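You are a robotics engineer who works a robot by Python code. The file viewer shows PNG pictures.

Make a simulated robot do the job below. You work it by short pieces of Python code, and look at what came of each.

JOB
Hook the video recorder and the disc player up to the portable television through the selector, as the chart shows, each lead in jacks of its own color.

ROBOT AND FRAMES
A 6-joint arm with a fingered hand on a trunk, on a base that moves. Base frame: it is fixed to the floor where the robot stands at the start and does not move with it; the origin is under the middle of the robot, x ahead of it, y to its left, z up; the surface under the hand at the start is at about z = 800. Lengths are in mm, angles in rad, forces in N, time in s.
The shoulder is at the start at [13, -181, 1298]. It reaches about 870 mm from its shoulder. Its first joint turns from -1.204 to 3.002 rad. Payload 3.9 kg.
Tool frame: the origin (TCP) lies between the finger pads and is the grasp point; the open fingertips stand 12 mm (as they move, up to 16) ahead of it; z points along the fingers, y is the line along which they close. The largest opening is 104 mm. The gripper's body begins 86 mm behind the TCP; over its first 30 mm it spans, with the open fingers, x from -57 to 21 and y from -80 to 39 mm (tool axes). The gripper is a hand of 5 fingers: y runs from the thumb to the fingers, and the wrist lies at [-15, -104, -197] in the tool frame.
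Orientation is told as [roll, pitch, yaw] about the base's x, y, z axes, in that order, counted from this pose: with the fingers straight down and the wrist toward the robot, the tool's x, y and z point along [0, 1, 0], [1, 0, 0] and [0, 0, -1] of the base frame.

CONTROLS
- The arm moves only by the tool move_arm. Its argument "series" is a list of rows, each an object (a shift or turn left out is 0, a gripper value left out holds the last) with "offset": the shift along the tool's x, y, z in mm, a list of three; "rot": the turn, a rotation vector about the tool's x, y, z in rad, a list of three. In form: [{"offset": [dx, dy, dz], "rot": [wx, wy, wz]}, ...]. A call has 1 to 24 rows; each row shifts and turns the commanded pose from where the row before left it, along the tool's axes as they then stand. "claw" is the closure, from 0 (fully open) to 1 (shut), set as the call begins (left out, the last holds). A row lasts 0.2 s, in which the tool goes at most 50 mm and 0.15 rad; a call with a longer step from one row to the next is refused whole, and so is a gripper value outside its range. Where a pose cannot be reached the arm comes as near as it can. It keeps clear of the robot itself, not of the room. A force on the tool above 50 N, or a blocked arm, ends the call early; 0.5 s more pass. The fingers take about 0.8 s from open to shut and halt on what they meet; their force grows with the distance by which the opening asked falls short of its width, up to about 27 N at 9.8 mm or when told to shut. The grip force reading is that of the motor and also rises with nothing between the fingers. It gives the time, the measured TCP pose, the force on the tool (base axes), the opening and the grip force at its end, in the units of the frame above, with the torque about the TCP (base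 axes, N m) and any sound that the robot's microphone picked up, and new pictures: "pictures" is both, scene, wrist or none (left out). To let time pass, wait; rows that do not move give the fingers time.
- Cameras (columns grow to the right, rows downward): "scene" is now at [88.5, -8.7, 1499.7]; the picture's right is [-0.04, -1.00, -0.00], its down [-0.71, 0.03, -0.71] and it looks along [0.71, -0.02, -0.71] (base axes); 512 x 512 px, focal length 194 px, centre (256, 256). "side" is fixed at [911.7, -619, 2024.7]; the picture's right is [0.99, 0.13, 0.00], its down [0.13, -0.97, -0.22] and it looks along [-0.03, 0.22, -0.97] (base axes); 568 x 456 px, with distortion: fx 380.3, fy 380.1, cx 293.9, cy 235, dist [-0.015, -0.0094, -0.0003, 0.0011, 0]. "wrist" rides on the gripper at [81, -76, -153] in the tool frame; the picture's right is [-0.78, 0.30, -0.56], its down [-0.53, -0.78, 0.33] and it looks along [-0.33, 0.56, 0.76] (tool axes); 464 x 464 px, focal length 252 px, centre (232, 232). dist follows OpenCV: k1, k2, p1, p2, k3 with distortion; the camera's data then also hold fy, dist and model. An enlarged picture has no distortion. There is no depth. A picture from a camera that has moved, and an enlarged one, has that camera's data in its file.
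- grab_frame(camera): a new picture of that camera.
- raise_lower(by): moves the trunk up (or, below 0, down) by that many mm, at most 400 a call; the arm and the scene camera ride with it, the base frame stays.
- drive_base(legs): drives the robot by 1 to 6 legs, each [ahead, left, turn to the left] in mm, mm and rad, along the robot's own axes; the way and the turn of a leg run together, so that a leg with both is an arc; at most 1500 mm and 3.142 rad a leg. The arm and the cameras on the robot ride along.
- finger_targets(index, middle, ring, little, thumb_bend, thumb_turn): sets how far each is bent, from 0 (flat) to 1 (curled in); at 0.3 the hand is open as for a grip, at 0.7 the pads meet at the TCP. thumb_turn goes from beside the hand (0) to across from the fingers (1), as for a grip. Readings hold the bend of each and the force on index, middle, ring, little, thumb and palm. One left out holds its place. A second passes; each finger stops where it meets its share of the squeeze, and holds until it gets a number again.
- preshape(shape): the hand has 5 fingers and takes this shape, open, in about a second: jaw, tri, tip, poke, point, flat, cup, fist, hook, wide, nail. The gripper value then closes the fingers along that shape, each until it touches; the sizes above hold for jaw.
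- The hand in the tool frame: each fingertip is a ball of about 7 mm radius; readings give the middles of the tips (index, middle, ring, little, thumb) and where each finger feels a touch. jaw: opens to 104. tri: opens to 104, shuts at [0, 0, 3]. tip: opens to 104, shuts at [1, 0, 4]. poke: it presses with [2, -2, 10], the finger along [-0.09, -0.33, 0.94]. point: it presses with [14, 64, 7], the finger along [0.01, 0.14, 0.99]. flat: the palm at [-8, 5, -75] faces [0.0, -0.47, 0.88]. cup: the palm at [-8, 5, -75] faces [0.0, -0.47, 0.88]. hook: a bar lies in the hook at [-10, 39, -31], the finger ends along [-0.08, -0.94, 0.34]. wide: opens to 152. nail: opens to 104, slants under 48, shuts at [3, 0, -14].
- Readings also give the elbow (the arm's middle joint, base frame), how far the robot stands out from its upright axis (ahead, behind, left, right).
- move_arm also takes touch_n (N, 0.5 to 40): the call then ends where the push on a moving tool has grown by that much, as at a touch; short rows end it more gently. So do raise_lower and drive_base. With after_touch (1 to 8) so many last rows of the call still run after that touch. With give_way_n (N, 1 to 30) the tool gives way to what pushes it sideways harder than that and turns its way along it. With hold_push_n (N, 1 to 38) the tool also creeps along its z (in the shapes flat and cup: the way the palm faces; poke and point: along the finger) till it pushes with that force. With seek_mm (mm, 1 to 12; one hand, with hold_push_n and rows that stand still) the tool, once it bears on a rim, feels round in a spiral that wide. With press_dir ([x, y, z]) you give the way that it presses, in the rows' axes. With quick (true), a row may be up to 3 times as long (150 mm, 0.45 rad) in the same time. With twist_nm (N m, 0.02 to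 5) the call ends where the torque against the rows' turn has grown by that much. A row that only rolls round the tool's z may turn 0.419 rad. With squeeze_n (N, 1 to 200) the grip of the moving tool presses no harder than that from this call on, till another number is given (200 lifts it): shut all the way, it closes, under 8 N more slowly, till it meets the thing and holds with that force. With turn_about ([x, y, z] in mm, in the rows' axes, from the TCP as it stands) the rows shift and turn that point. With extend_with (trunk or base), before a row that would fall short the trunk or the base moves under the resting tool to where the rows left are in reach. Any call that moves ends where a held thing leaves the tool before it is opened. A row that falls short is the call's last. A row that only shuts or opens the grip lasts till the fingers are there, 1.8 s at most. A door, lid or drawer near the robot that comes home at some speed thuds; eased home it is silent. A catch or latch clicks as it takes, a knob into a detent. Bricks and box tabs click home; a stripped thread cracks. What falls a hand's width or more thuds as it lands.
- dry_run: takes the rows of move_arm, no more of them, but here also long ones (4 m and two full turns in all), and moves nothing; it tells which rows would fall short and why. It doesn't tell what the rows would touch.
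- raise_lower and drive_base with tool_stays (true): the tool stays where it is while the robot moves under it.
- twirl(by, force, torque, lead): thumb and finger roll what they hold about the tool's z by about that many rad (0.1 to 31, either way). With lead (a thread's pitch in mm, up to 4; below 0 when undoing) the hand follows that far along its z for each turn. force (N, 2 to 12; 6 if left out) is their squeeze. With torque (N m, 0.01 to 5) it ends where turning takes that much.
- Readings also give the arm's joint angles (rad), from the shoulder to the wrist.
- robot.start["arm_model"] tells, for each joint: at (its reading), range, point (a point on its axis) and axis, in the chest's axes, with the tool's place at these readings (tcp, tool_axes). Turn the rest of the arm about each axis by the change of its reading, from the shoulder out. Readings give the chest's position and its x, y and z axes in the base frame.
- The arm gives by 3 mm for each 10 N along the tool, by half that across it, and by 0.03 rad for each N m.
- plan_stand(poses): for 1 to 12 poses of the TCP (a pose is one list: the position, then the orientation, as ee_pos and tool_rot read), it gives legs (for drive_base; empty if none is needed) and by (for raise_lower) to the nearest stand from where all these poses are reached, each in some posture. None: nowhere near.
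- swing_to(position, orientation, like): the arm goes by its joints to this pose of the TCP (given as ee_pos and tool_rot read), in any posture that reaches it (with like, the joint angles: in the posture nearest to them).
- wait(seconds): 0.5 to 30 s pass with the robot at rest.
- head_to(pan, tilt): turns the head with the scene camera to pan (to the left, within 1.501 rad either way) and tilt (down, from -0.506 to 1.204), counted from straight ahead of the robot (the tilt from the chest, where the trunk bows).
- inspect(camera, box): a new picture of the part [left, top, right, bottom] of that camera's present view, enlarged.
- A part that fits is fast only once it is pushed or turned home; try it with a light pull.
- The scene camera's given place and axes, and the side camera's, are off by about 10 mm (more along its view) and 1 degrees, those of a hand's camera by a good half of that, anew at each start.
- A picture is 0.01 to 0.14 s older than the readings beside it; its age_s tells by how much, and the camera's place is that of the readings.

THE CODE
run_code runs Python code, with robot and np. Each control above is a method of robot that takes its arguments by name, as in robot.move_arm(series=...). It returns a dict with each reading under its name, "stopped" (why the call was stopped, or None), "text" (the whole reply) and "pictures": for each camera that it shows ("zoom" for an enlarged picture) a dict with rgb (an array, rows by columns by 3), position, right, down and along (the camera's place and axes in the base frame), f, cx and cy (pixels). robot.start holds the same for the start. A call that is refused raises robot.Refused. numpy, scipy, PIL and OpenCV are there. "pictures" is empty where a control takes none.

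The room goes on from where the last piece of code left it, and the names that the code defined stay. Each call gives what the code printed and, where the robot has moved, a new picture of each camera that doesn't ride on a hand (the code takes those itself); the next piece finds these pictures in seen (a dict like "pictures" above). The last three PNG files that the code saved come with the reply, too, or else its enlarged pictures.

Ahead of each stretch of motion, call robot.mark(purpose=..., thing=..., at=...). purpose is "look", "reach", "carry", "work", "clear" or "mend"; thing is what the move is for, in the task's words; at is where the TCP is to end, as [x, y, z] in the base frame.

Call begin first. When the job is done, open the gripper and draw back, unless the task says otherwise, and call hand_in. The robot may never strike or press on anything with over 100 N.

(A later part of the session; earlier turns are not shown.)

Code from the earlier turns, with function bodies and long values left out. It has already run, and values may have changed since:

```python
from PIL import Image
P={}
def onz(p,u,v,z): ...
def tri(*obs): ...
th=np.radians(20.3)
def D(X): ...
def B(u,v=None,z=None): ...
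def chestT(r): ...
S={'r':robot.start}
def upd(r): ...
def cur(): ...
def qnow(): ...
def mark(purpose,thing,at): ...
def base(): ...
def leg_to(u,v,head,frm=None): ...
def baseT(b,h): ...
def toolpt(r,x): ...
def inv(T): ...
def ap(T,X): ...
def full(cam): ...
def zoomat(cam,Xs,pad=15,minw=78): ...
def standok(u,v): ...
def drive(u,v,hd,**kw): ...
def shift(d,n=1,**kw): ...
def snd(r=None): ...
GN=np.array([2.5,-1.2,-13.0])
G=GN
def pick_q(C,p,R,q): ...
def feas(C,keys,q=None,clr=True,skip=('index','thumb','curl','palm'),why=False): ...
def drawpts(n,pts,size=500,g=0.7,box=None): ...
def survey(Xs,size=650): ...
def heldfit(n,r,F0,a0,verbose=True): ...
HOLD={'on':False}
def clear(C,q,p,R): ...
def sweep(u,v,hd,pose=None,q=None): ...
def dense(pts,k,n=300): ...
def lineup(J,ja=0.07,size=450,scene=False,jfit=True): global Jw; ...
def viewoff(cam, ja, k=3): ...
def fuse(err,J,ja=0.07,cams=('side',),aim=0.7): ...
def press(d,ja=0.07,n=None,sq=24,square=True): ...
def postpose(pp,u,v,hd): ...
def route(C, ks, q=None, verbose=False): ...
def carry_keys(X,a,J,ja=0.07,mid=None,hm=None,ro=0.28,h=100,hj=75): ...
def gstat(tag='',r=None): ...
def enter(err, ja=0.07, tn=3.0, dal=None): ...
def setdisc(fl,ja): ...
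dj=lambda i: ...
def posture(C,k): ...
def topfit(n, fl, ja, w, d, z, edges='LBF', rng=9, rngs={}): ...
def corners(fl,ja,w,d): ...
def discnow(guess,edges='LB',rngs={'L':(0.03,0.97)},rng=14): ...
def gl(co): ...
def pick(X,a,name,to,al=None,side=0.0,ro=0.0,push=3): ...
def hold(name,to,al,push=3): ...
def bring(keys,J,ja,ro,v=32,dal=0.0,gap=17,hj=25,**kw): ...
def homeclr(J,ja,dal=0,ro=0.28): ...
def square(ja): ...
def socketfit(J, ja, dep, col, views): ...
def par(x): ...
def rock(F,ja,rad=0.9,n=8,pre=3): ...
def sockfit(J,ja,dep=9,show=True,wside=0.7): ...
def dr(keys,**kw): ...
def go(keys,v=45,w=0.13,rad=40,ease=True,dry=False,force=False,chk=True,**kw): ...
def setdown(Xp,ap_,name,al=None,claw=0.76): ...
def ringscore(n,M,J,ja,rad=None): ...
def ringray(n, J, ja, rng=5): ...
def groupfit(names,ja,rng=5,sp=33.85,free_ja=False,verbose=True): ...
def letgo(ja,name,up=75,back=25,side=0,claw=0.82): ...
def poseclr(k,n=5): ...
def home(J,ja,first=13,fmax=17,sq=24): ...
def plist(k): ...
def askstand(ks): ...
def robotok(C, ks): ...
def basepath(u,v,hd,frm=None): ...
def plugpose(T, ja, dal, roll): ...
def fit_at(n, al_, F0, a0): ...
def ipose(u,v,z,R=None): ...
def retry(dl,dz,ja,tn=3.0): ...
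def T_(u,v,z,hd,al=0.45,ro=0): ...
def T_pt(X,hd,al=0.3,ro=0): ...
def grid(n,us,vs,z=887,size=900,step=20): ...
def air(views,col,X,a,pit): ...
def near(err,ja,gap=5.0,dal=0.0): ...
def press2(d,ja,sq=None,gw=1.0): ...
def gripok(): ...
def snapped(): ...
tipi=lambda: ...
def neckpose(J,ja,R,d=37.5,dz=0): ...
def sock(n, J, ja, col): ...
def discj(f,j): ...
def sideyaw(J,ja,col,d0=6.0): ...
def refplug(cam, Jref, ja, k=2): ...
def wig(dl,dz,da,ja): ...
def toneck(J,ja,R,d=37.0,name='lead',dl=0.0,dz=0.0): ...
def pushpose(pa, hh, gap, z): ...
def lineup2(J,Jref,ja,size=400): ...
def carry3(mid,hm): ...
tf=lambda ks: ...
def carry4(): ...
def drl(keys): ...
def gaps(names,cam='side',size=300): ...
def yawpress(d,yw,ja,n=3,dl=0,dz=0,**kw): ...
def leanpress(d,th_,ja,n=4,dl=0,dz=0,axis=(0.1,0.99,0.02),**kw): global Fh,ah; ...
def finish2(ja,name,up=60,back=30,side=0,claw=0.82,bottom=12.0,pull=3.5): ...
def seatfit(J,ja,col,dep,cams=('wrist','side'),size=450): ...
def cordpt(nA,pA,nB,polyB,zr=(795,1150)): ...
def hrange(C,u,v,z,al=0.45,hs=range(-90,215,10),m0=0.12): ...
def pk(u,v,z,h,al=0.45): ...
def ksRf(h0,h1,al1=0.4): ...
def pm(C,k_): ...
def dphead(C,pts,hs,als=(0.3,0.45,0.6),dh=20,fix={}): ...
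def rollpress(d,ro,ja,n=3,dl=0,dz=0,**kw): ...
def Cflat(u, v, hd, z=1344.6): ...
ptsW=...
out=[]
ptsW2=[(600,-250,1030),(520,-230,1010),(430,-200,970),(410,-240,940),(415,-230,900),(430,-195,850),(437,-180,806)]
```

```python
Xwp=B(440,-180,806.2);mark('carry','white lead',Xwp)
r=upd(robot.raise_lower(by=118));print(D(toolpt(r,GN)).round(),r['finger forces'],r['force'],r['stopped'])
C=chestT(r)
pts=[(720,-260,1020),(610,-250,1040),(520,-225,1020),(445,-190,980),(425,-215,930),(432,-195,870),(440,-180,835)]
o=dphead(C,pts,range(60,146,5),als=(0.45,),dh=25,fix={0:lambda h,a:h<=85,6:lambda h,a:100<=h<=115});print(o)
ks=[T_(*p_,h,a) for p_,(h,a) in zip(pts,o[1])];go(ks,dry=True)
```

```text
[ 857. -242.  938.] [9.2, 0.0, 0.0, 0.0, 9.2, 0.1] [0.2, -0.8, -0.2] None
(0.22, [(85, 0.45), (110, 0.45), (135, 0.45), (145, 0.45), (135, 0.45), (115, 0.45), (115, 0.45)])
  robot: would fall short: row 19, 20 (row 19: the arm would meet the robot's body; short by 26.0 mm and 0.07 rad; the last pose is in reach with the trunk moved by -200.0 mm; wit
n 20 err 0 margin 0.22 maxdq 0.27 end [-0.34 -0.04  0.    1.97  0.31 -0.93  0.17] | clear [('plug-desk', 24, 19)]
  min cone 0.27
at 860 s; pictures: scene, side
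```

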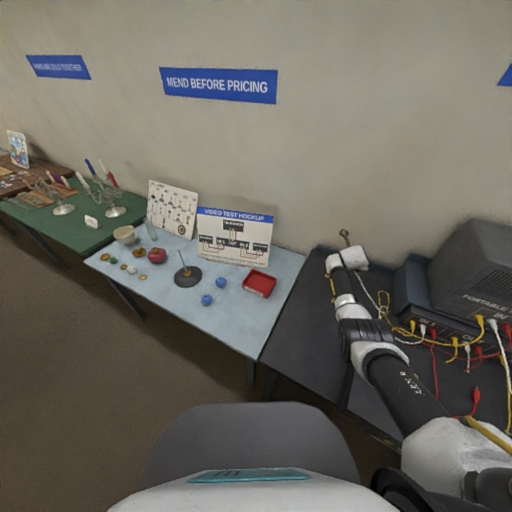

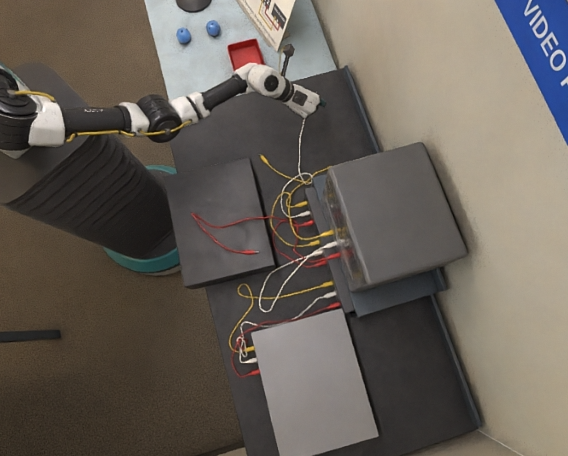

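```python
base_ks=ks[:4]
for (u,v,h_) in ((440,-180,130),(440,-180,140),(470,-170,115),(470,-170,125),(470,-170,135),(490,-160,110),(490,-160,120)):
    t=drl(base_ks+[T_(435,-210,930,138,0.45),T_(u-3,v-8,870,h_,0.45),T_(u,v,806,h_,0.45)]);print(u,v,h_,t[:110])
```

```text
440 -180 130 ok
440 -180 140 ok
470 -170 115 would fall short: row 6, 7 (row 6: the arm would meet the robot's body; short by 6.0 mm and 0.035 rad; the las
470 -170 125 ok
470 -170 135 ok
490 -160 110 would fall short: row 6, 7 (row 6: the arm would meet the robot's body; short by 18.0 mm and 0.105 rad; the la
490 -160 120 ok
at 860 s; pictures: scene, side
```

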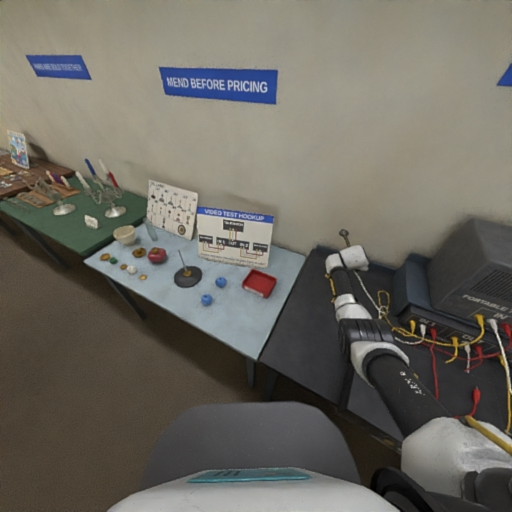

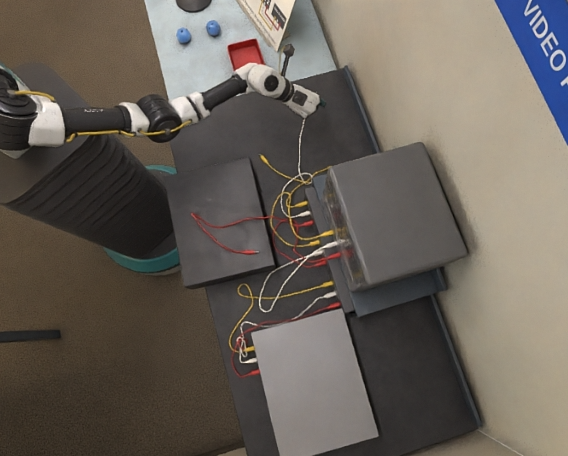

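```python
r=go(ks[:3],v=32,w=0.12,rad=50);print(r['finger forces'],r['force'],snd())
nd=zoomat('side',[B(400,-640,900),B(860,-330,806),B(400,-150,900),B(800,-700,850)],pad=3);Image.fromarray(drawpts(nd,[],850)).save('a1.png')
ns=zoomat('scene',[B(620,-620,900),B(860,-400,806),B(520,-225,1020)],pad=10);Image.fromarray(drawpts(ns,[],750)).save('a2.png')
```

```text
[8.5, 0.1, 0.1, 0.1, 8.6, 0.1] [0.2, -0.7, 0.3] []
at 864 s; pictures: scene, side, a1.png, a2.png
```

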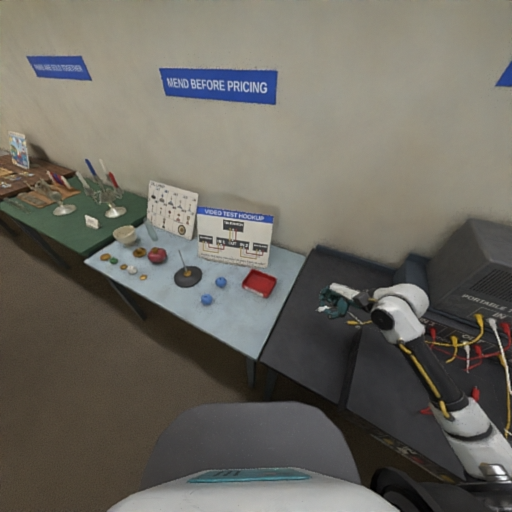

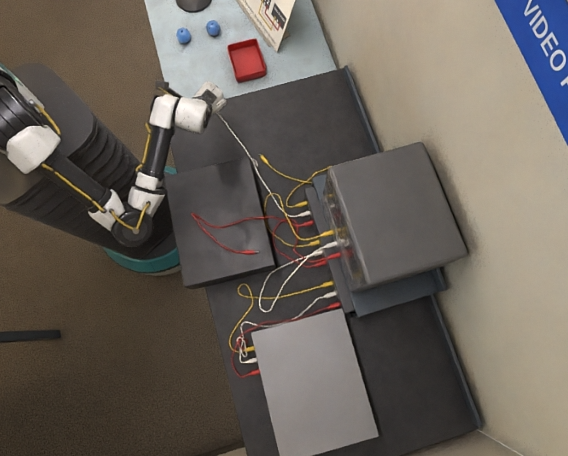

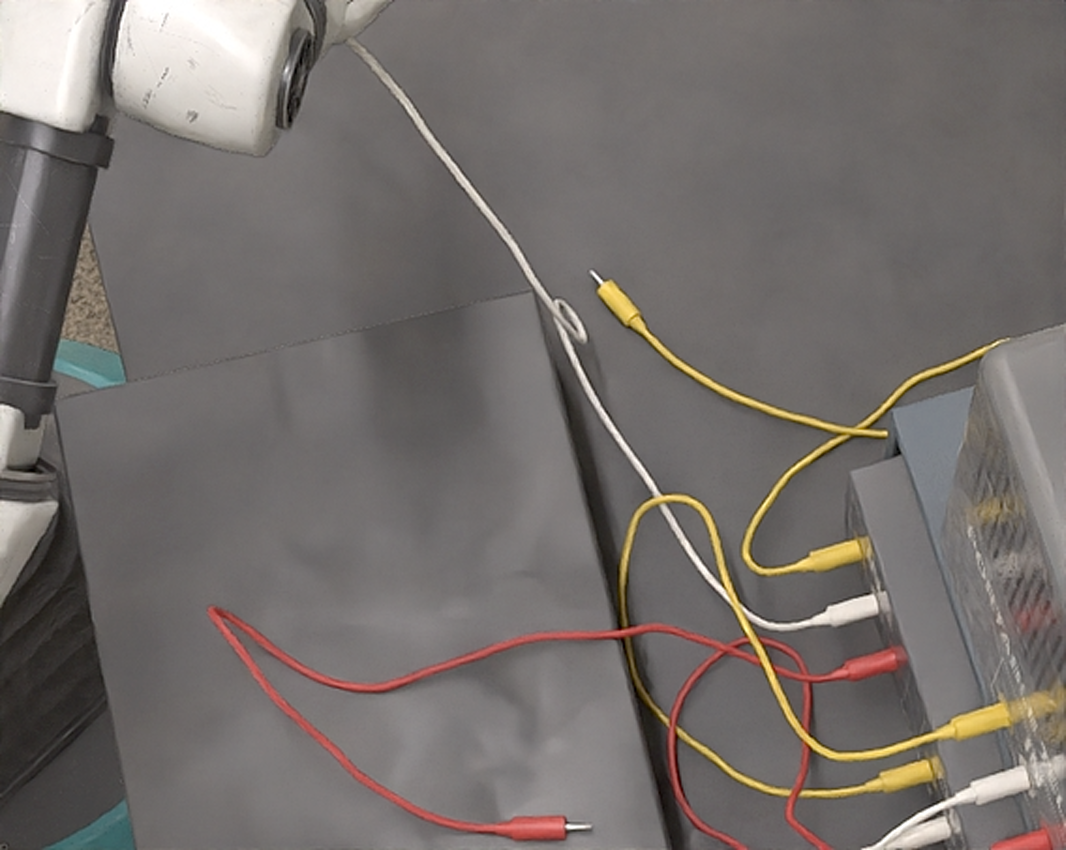

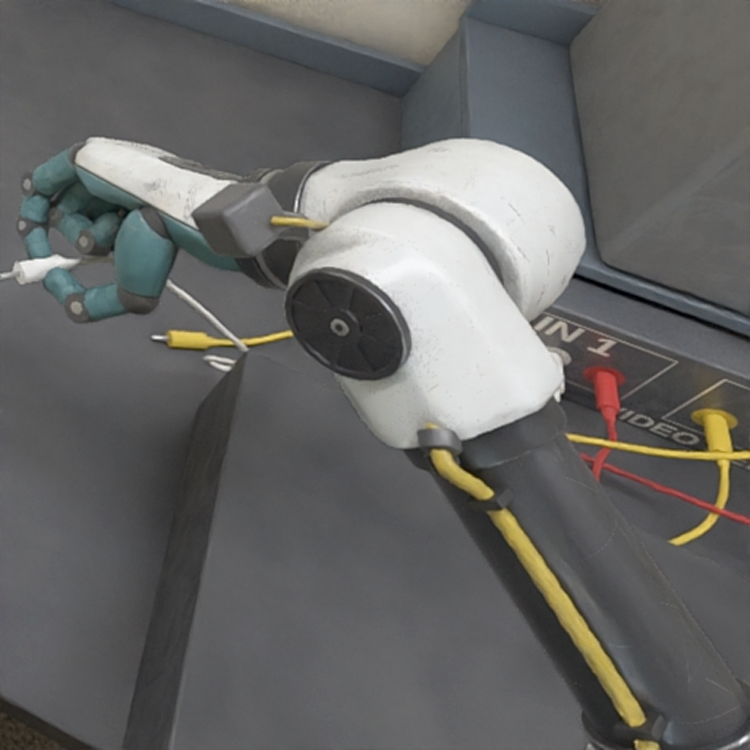

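```python
kd=850/P[nd]['rgb'].shape[0];ks_=750/P[ns]['rgb'].shape[0]
n1=zoomat('side',[B(630,-370,890)],pad=5);n2=zoomat('scene',[B(630,-370,890)],pad=5);n3=full('wrist')
Image.fromarray(np.hstack([drawpts(n1,[],560),drawpts(n2,[],560)])).save('a1.png')
for pa,pb in (((582,340),(222,368)),((560,300),(206,360))):
    X,e=tri((nd,*(np.array(pa)/kd)),(ns,*(np.array(pb)/ks_)));print(D(X).round(),e)
X,e=cordpt(ns,np.array((240,347))/ks_,nd,np.array([(350,40),(430,130),(510,240),(560,320),(600,410),(660,500)])/kd);print(D(X).round(),e)
```

```text
[ 640. -372.  826.] [2.5, 2.5]
[ 631. -355.  844.] [0.5, 0.5]
[ 621. -364.  890.] 0.033083075387732294
at 864 s; pictures: a1.png
```

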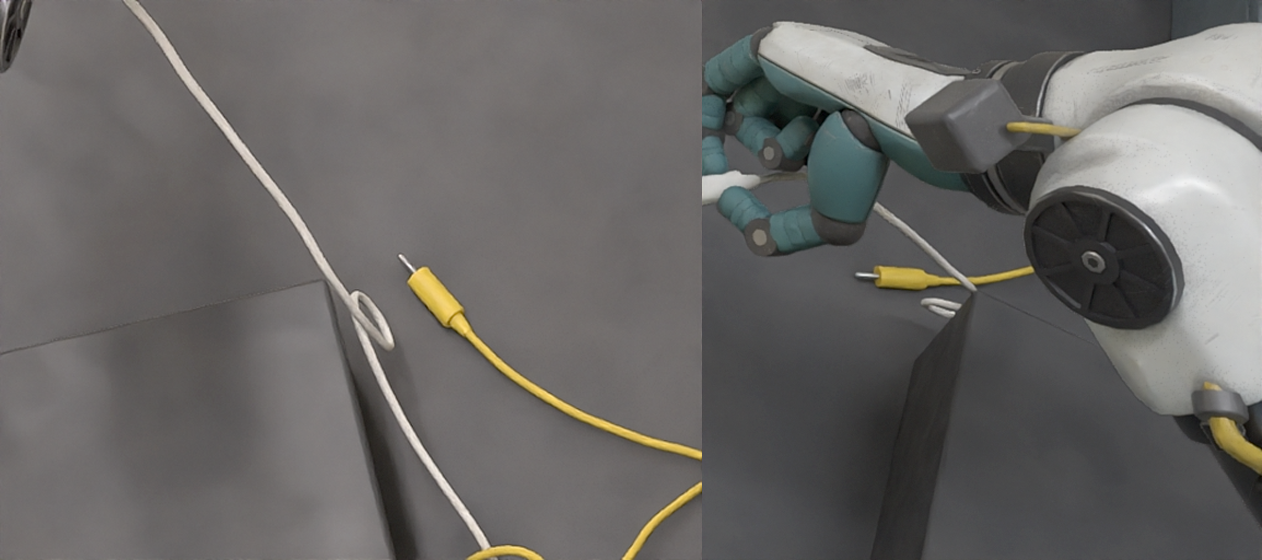

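```python
ks=[T_(535,-228,1075,142,0.45),T_(540,-232,1135,148,0.42)];go(ks,dry=True)
r=go(ks,v=20,w=0.1,rad=30);print(r['finger forces'],r['force'],snd())
def wlook():
    global nd,ns
    nd=zoomat('side',[B(460,-560,900),B(800,-330,806),B(460,-200,1000),B(760,-620,850)],pad=3);ns=zoomat('scene',[B(620,-620,900),B(760,-400,806),toolpt(S['r'],GN)],pad=10)
    Image.fromarray(np.hstack([drawpts(nd,[],650),drawpts(ns,[],650)])).save('a1.png')
wlook()
```

```text
robot: ok
n 4 err 0 margin 0.27 maxdq 0.17 end [ 0.18  1.02  0.    2.22  1.45 -1.32  0.34] | clear []
  min cone 0.23
[8.3, 0.0, 0.0, 0.0, 8.6, 0.1] [0.6, 0.7, -0.3] []
at 866 s; pictures: scene, side, a1.png
```

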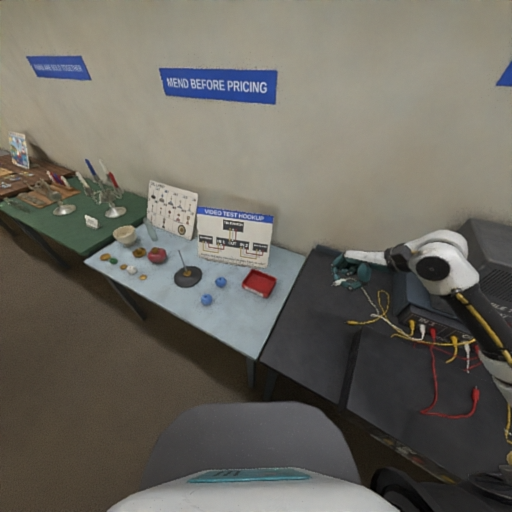

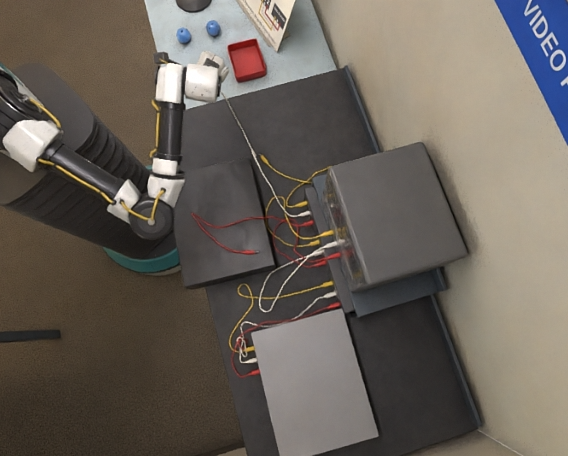

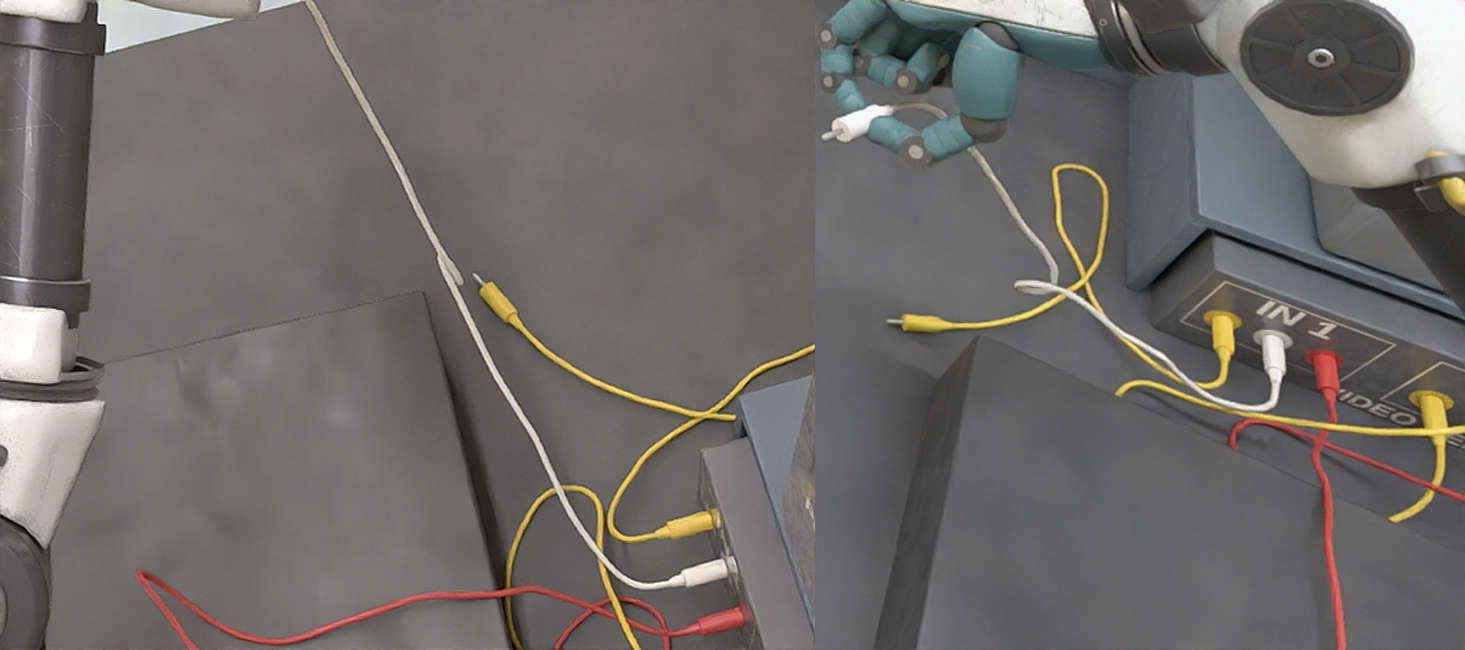

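```python
C=chestT(S['r'])
pts=[(540,-232,1135),(500,-190,1105),(460,-165,1045),(425,-170,980),(415,-185,915),(430,-183,860),(436,-182,830)]
o=dphead(C,pts,range(125,181,5),als=(0.42,),dh=15,fix={0:lambda h,a:145<=h<=150,6:lambda h,a:h==135});print(o)
ks=[T_(*p_,h,a) for p_,(h,a) in zip(pts,o[1])][1:];go(ks,dry=True)
```

```text
(0.26, [(150, 0.42), (160, 0.42), (160, 0.42), (160, 0.42), (145, 0.42), (135, 0.42), (135, 0.42)])
  robot: ok
n 10 err 0 margin 0.26 maxdq 0.22 end [-0.26  0.09  0.    1.93  0.59 -1.09 -0.14] | clear [('plug-desk', 18, 9), ('curl-desk', 27, 9), ('thumb-desk', 28, 9), ('index-desk', 29, 9)]
  min cone 0.23
at 867 s; pictures: scene, side
```

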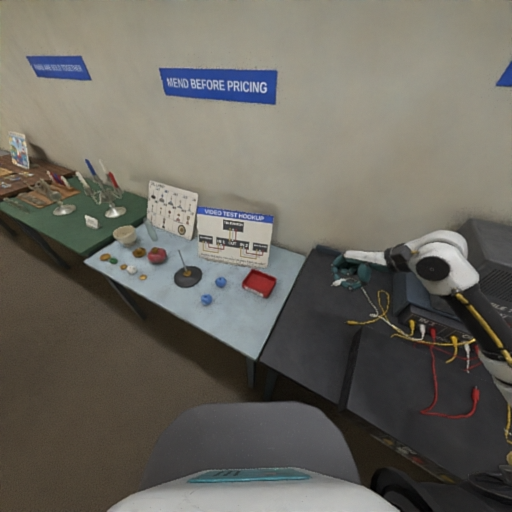

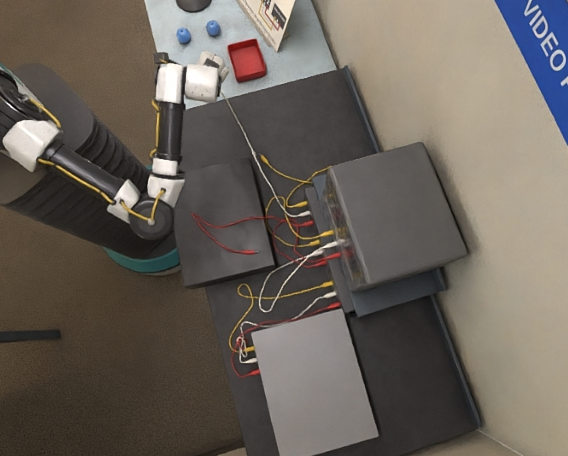

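```python
r=go(ks[:3],v=25,w=0.1,rad=30);print(r['finger forces'],r['force'],snd());wlook();im1=np.asarray(Image.open('a1.png'))
if r['finger forces'][0]>3 and np.linalg.norm(r['force'])<2.5:
    r=go(ks[3:],v=22,w=0.1,rad=30);print(r['finger forces'],r['force'],snd());wlook()
    Image.fromarray(np.vstack([im1,np.asarray(Image.open('a1.png'))])).save('a1.png')
```

```text
[8.9, 0.0, 0.0, 0.0, 8.9, 0.0] [-0.7, -0.6, 0.6] []
[8.4, 0.0, 0.0, 0.0, 8.6, 0.0] [0.1, -0.7, 0.8] []
at 872 s; pictures: scene, side, a1.png
```

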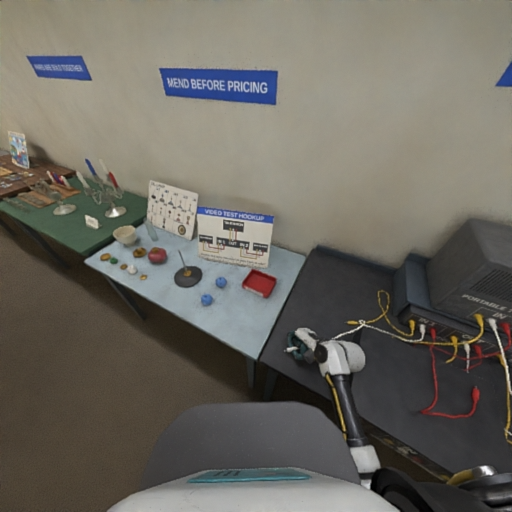

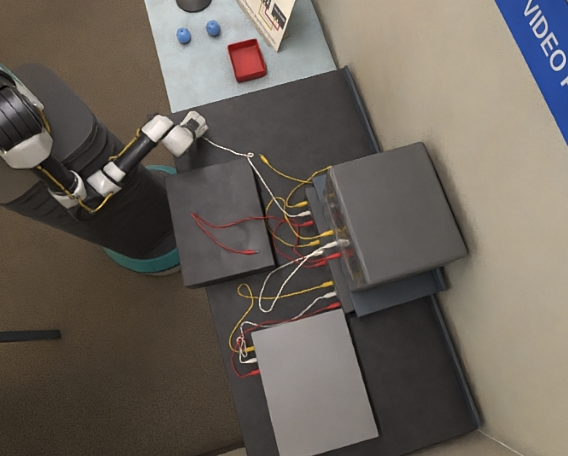

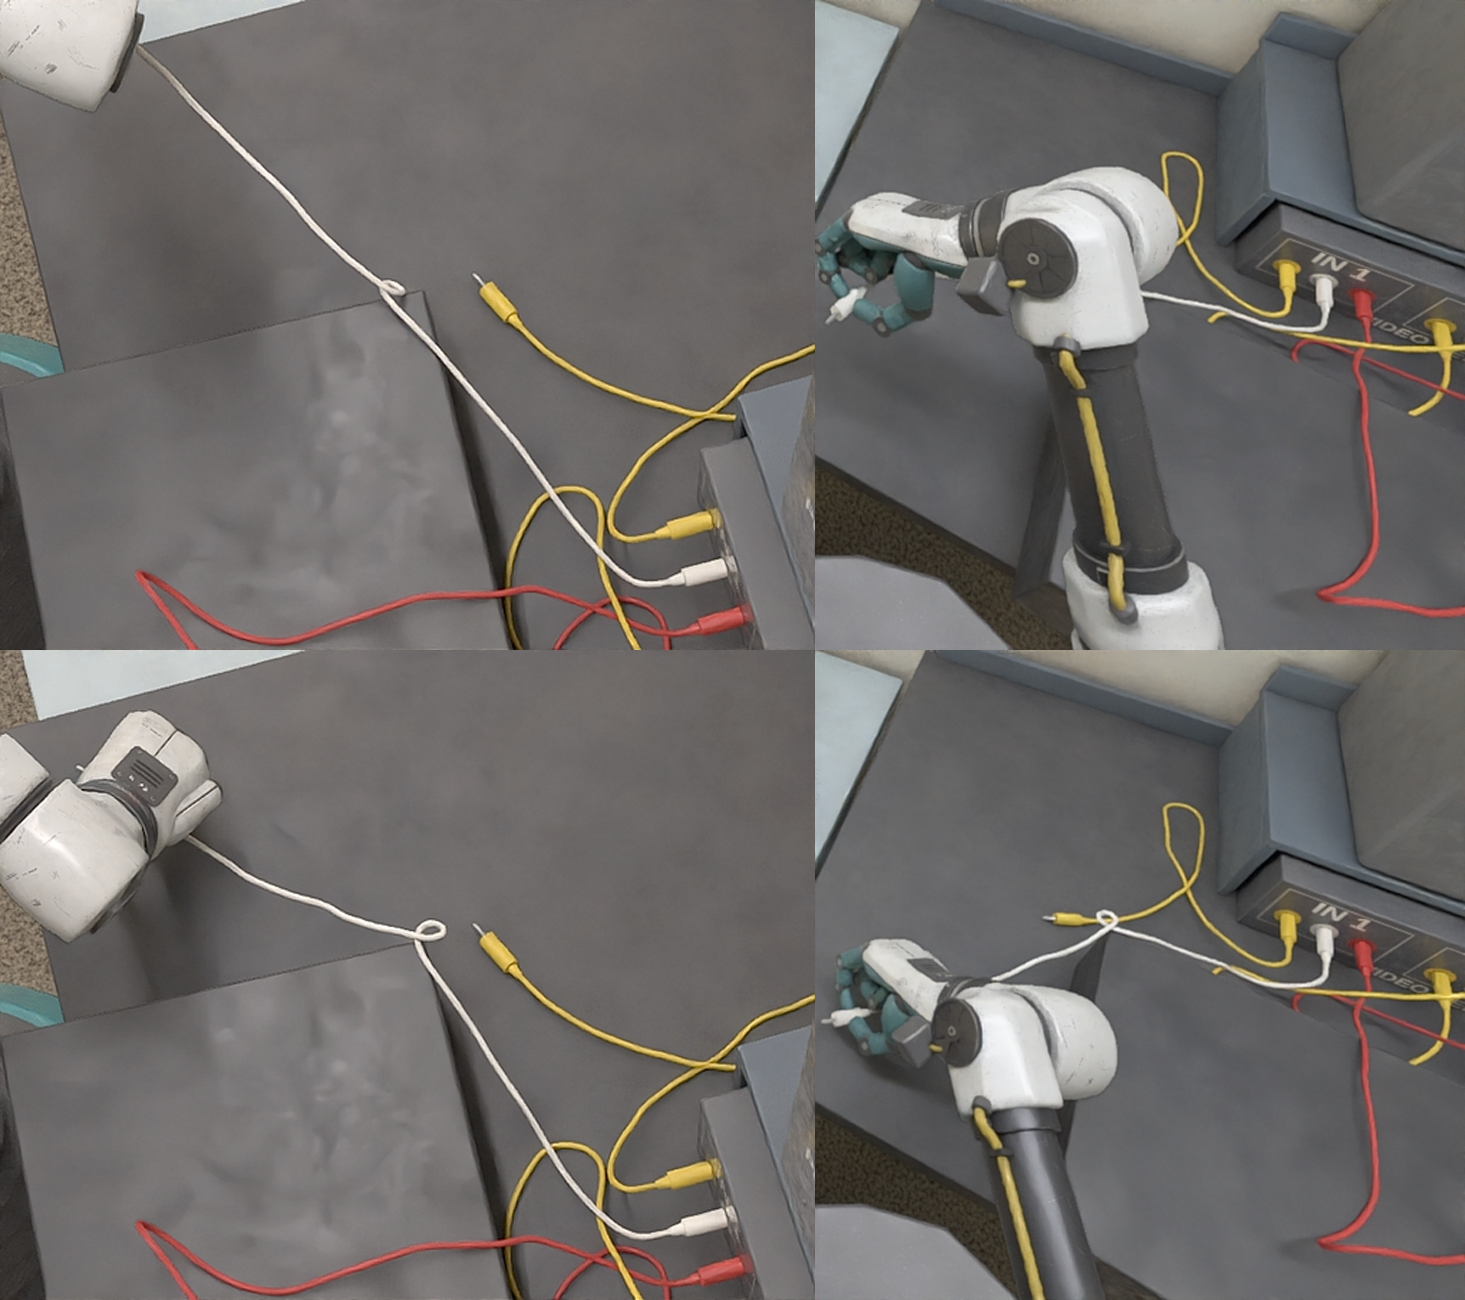

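```python
stP=(5,-135,0.08)
kup=T_(425,-190,955,142,0.42);print(dr([T_(432,-184,880,136,0.42),kup]))
b,h=base();M=baseT(B(stP[0],stP[1],0),th+stP[2])@inv(baseT(b,h));k1=(ap(M,kup[0]),M[:3,:3]@kup[1]);print(D(k1[0]+k1[1]@G).round(),standok(*stP[:2]),basepath(*stP),leg_to(*stP))
q_=pick_q(chestT(S['r']),*kup,qnow());print(sweep(*stP,pose=kup,q=q_))
C=Cflat(*stP)
for p_ in [(350,-255,955),(300,-330,955),(270,-400,950),(260,-450,950),(330,-430,945),(400,-430,935),(450,-430,920),(490,-430,902),(520,-430,902)]: print(p_,[h for h in range(-40,200,10) if pm(C,T_(*p_,h,0.42))>0.2])
```

```text
ok
[ 350. -257.  955.] True (313, 296) [-19.7, 124.5, -0.4927]
(90, ('curl', 'rec'), np.float64(1.0))
(350, -255, 955) [110, 120, 130, 140, 150]
(300, -330, 955) [130, 140, 150, 160, 170]
(270, -400, 950) [150, 160, 170, 180]
(260, -450, 950) [-30, -20, -10, 160, 170, 180]
(330, -430, 945) [-30, -20, -10, 0, 10, 20, 30, 40, 50, 60, 130, 140, 150, 160, 170]
(400, -430, 935) [-30, -20, -10, 0, 10, 20, 30, 40, 50, 60, 70, 80, 90, 100, 110, 120, 130, 140, 150, 160]
(450, -430, 920) [-30, -20, -10, 0, 10, 20, 30, 40, 50, 60, 70, 80, 90, 100, 110, 120, 130, 140, 150]
(490, -430, 902) [-40, -30, -20, -10, 0, 10, 20, 30, 40, 50, 60, 70, 80, 90, 100, 110, 120, 130, 140, 150, 160]
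(520, -430, 902) [-40, -30, -20, -10, 0, 10, 20, 30, 40, 50, 60, 70, 80, 90, 100, 110, 120, 130, 140]
at 872 s; pictures: scene, side
```

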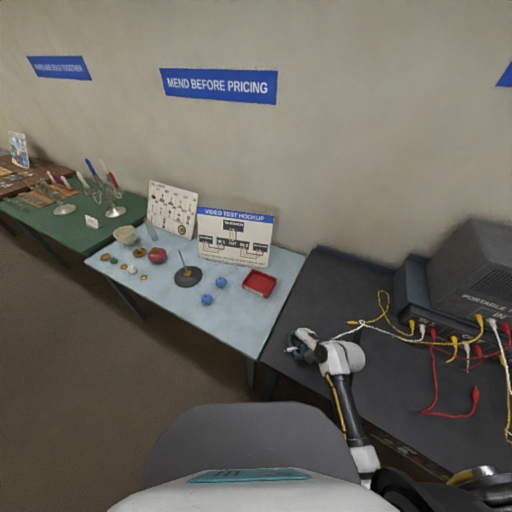

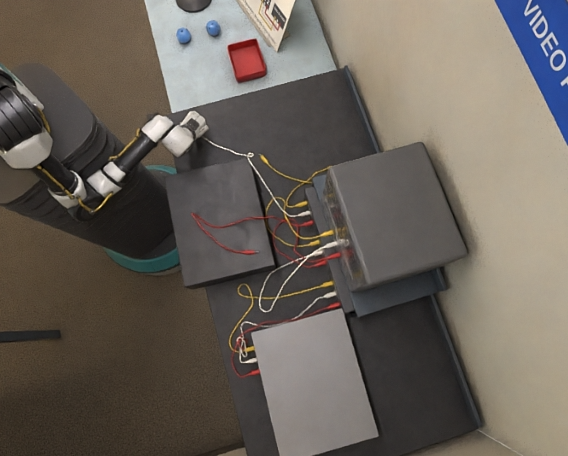

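```python
mark('carry','white lead',B(490,-430,901))
r=go([T_(432,-184,880,137,0.42),T_(425,-188,960,145,0.42)],v=25,rad=20);print(r['force'])
d=toolpt(r,GN)-B(729,-578,841);d/=np.linalg.norm(d);print(dr([(cur()[0]+d*60,cur()[1])]))
r=shift(d*60,12,touch_n=2.0);print(D(toolpt(r,GN)).round(),r['force'],r['finger forces'],snd());wlook()
```

```text
[1.1, 0.8, 0.6]
would fall short: row 2 (row 2: the arm would meet the robot's body; short by 26.0 mm and 0.0 rad; the last pose is in reach with the trunk moved by -50.0 mm; with extend
[ 405. -162.  968.] [1.0, -0.6, -1.3] [8.3, 0.0, 0.1, 0.1, 8.2, 0.0] []
at 875 s; pictures: scene, side, a1.png
```

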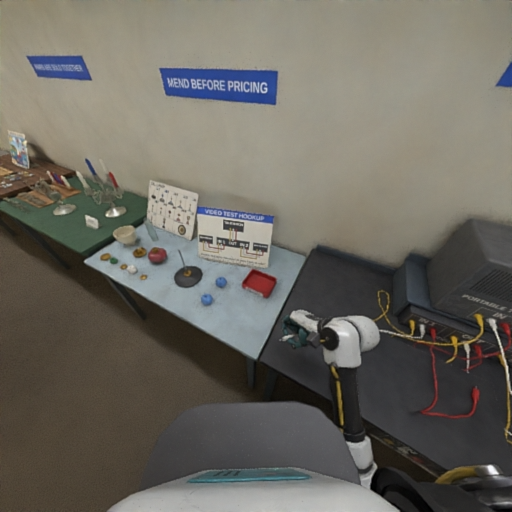

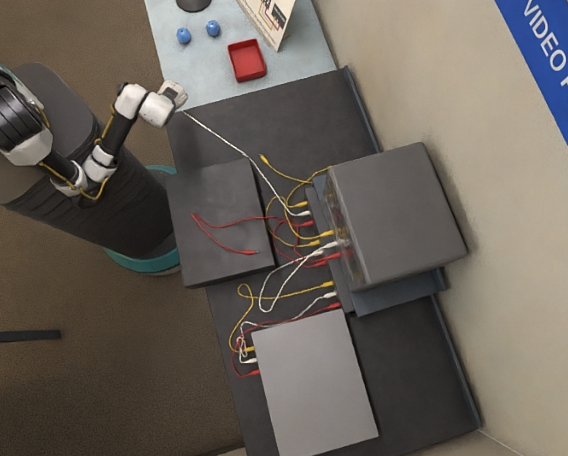

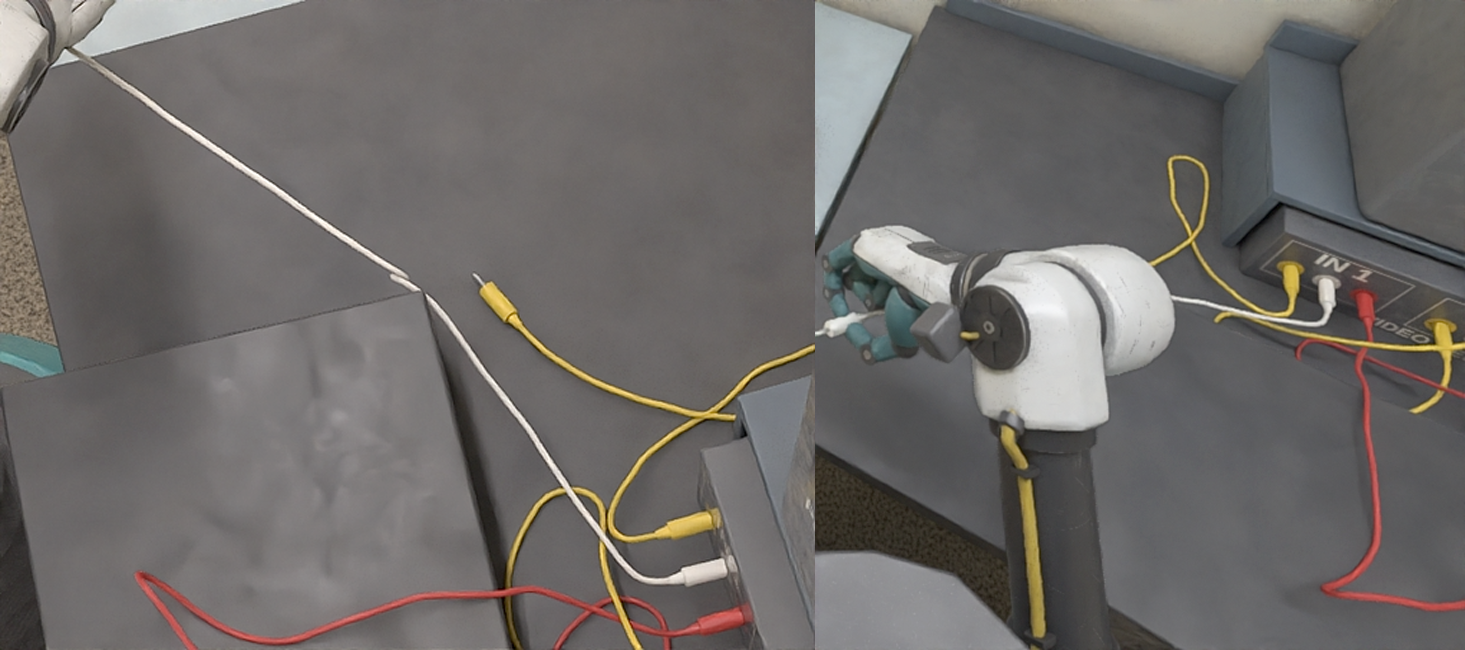

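```python
C=chestT(S['r'])
for p_ in [(440,-185,1010),(470,-190,1070),(480,-165,1100),(470,-145,1115),(500,-140,1130)]:
    hs=[h for h in range(130,190,5) if pm(C,T_(*p_,h,0.42))>0.2];print(p_,round(np.linalg.norm(np.array(p_)-[729,-578,841])),hs,drl([T_(*p_,hs[0]+5,0.42)])[:80] if hs else '')
```

```text
(440, -185, 1010) 516 [155, 160, 165, 170, 175] ok
(470, -190, 1070) 520 [160, 165, 170, 175] ok
(480, -165, 1100) 547 [155, 160] ok
(470, -145, 1115) 574 [] 
(500, -140, 1130) 573 []
at 875 s; pictures: scene, side
```

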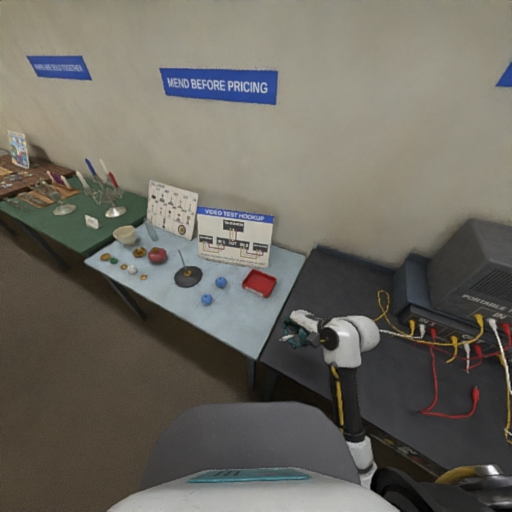

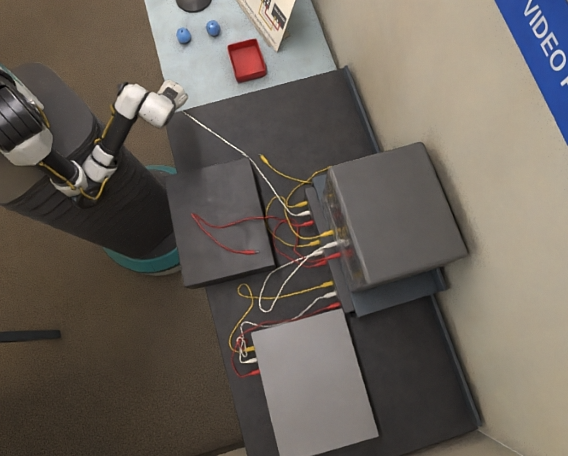

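```python
ks=[T_(440,-180,1015,158,0.42),T_(475,-178,1088,162,0.42)];go(ks,dry=True)
r=go(ks,v=20,w=0.1,rad=20);print(r['force'],r['finger forces'],snd());wlook()
kup=cur();b,h=base();M=baseT(B(stP[0],stP[1],0),th+stP[2])@inv(baseT(b,h));k1=(ap(M,kup[0]),M[:3,:3]@kup[1]);print(D(k1[0]+k1[1]@G).round())
C=Cflat(*stP)
for p_ in [(400,-270,1090),(380,-250,1130),(380,-230,1160),(340,-260,1100),(300,-300,1050),(250,-350,1000),(330,-200,1000),(380,-150,950)]: print(p_,round(np.linalg.norm(np.array(p_)-[729,-578,841])),[h for h in range(90,200,10) if pm(C,T_(*p_,h,0.42))>0.2])
```

```text
robot: ok
n 5 err 0 margin 0.18 maxdq 0.21 end [ 0.21  0.53  0.    2.26  1.23 -1.71  0.14] | clear []
  min cone 0.33
[-0.5, 0.2, 0.5] [8.4, 0.0, 0.0, 0.0, 8.3, 0.0] []
[ 401. -272. 1088.]
(400, -270, 1090) 515 [130, 140]
(380, -250, 1130) 559 []
(380, -230, 1160) 587 []
(340, -260, 1100) 565 []
(300, -300, 1050) 552 []
(250, -350, 1000) 554 [160, 170, 180]
(330, -200, 1000) 572 []
(380, -150, 950) 563 []
at 878 s; pictures: scene, side, a1.png
```

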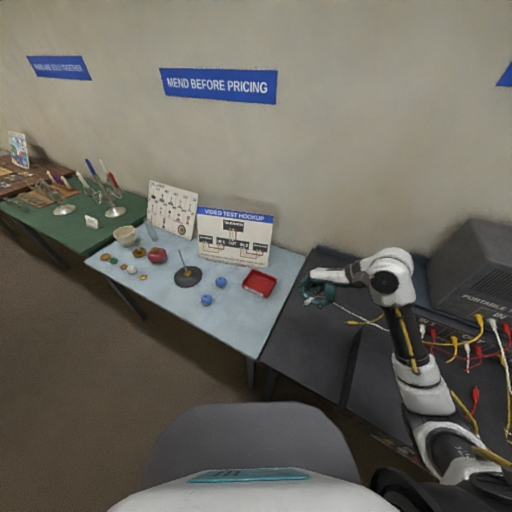

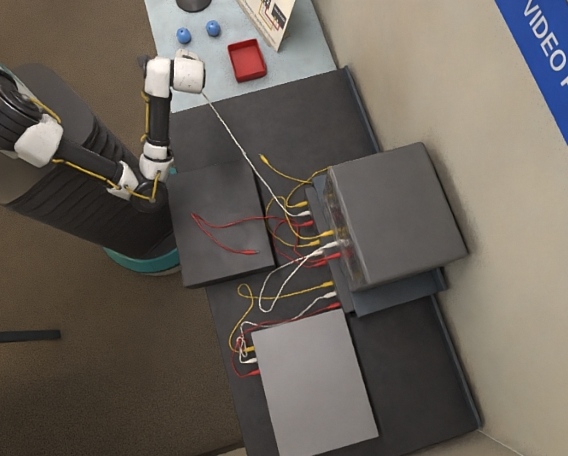

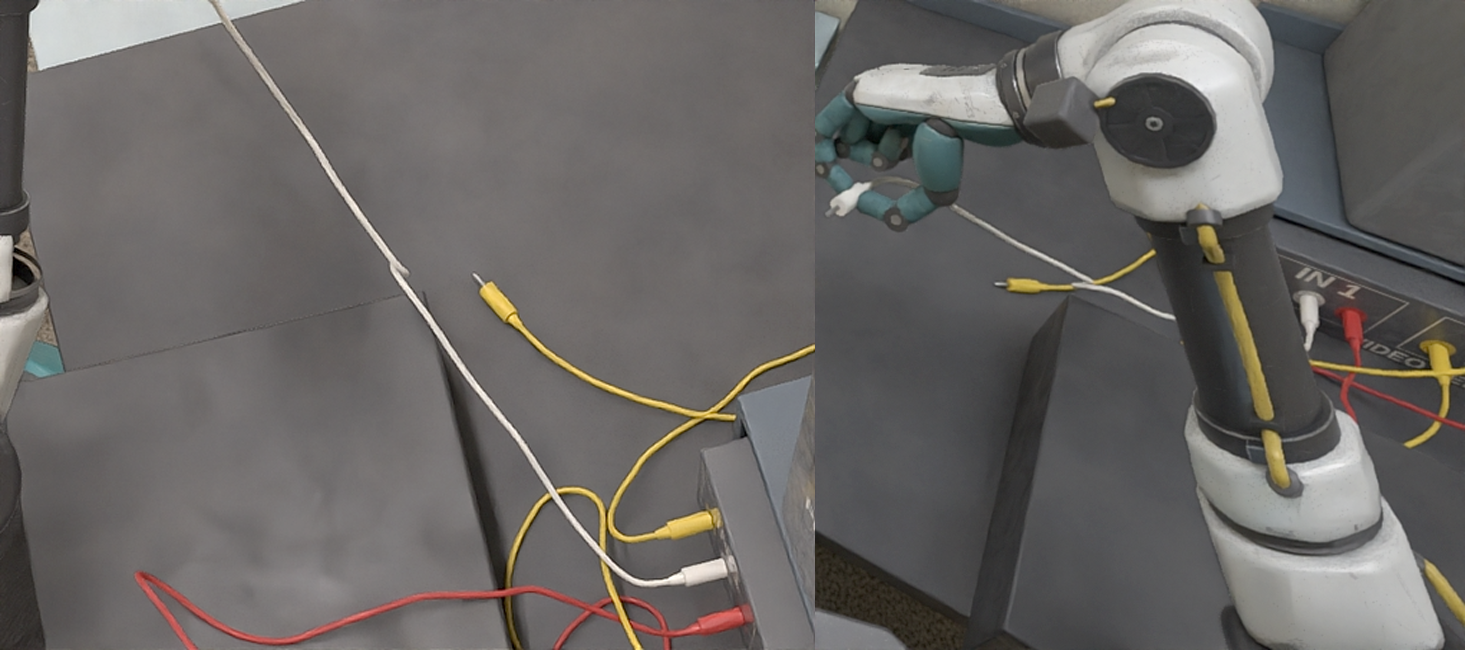

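```python
n=full('side');print(D(onz(n,60,335,0)).round())
r=drive(-95,-135,0.08,touch_n=2.5);print(D(toolpt(r,GN)).round(),r['force'],r['finger forces'],snd(),np.linalg.norm(toolpt(r,GN)-B(729,-578,841)).round())
def wlook():
    global nd,ns
    nd=zoomat('side',[B(330,-600,900),B(800,-330,806),toolpt(S['r'],GN),B(760,-620,850)],pad=6);ns=zoomat('scene',[B(620,-620,900),B(760,-400,806),toolpt(S['r'],GN),B(350,-600,900)],pad=10)
    Image.fromarray(np.hstack([drawpts(nd,[],650),drawpts(ns,[],650)])).save('a1.png')
wlook()
```

```text
[-538. -703.    0.]
base [ -90. -133.] 0.097 None
[ 306. -268. 1089.] [1.1, -0.5, 0.1] [10.9, 0.0, 0.1, 0.0, 9.2, 0.0] [] 580.0
at 884 s; pictures: scene, side, a1.png
```

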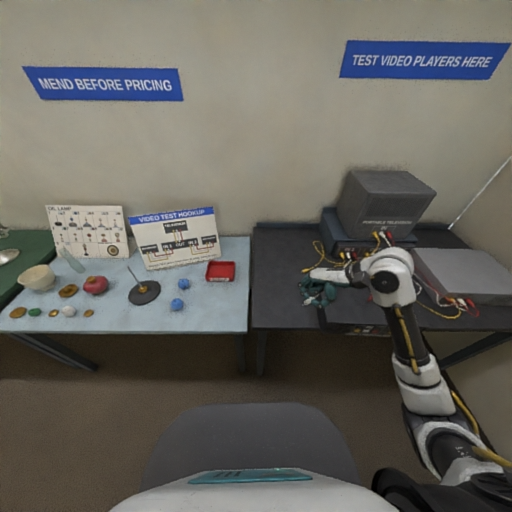

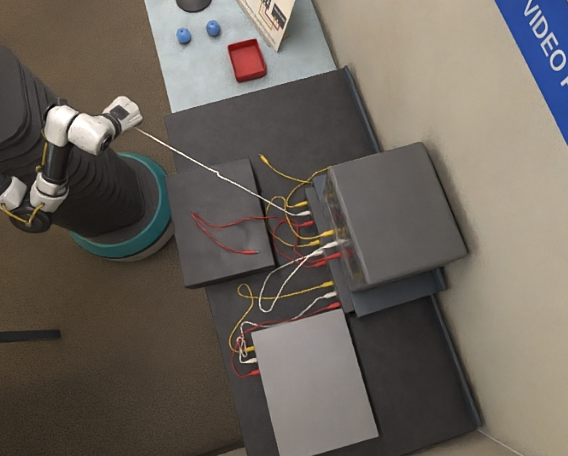

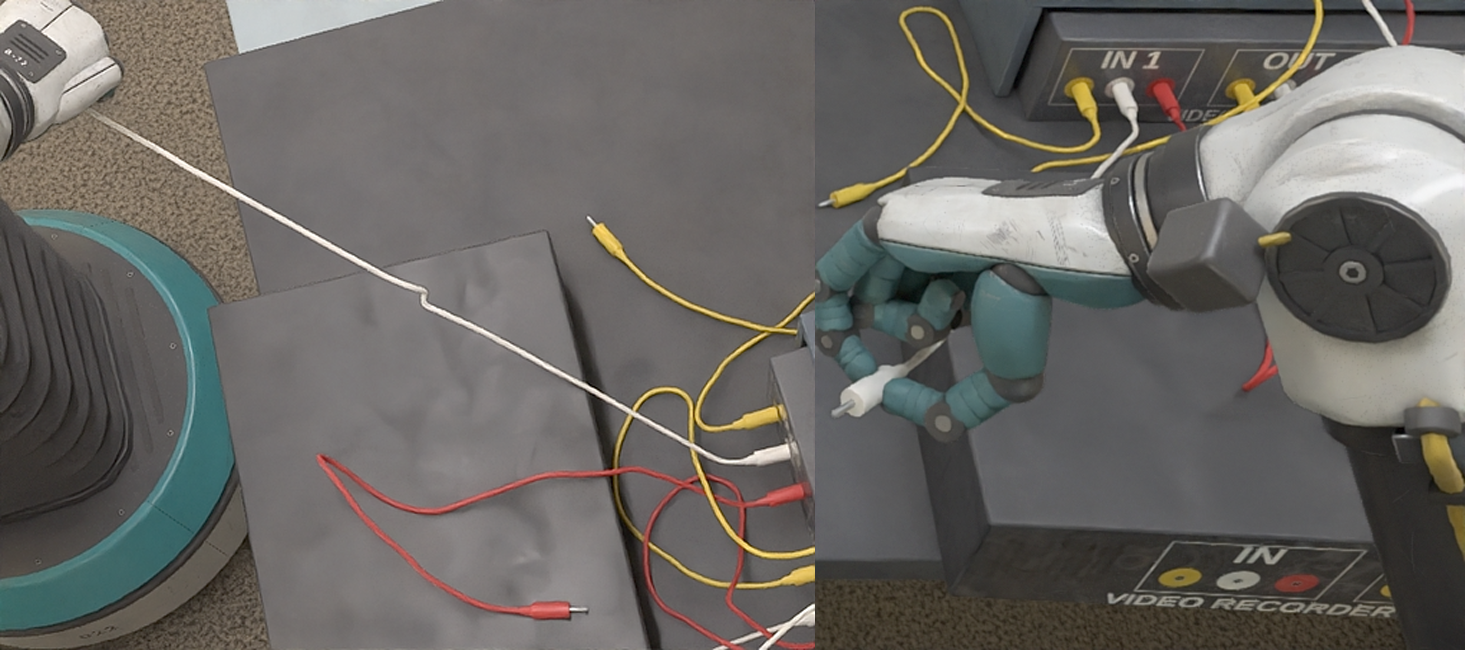

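```python
C=chestT(S['r']);Xwp=B(505,-440,901.2)
pts=[(306,-268,1089),(300,-320,1030),(300,-370,980),(320,-405,955),(355,-425,945),(400,-435,938),(450,-438,930),(490,-440,925),(505,-440,921)]
o=dphead(C,pts,range(10,151,5),als=(0.42,),dh=30,fix={0:lambda h,a:h==135,4:lambda h,a:h<=70,5:lambda h,a:h<=45,7:lambda h,a:h<=20,8:lambda h,a:h==15});print(o)
ks=[T_(*p_,h,a) for p_,(h,a) in zip(pts,o[1])][1:];go(ks,dry=True)
```

```text
(0.26, [(135, 0.42), (125, 0.42), (95, 0.42), (65, 0.42), (35, 0.42), (15, 0.42), (15, 0.42), (15, 0.42), (15, 0.42)])
  robot: ok
n 20 err 0 margin 0.26 maxdq 0.23 end [ 0.37  0.09  0.    1.28 -0.52 -1.19  1.61] | clear [('plug-rec', 16, 19), ('curl-rec', 25, 19), ('thumb-rec', 26, 19), ('index-rec', 27, 19)]
  min cone 0.24
at 884 s; pictures: scene, side
```

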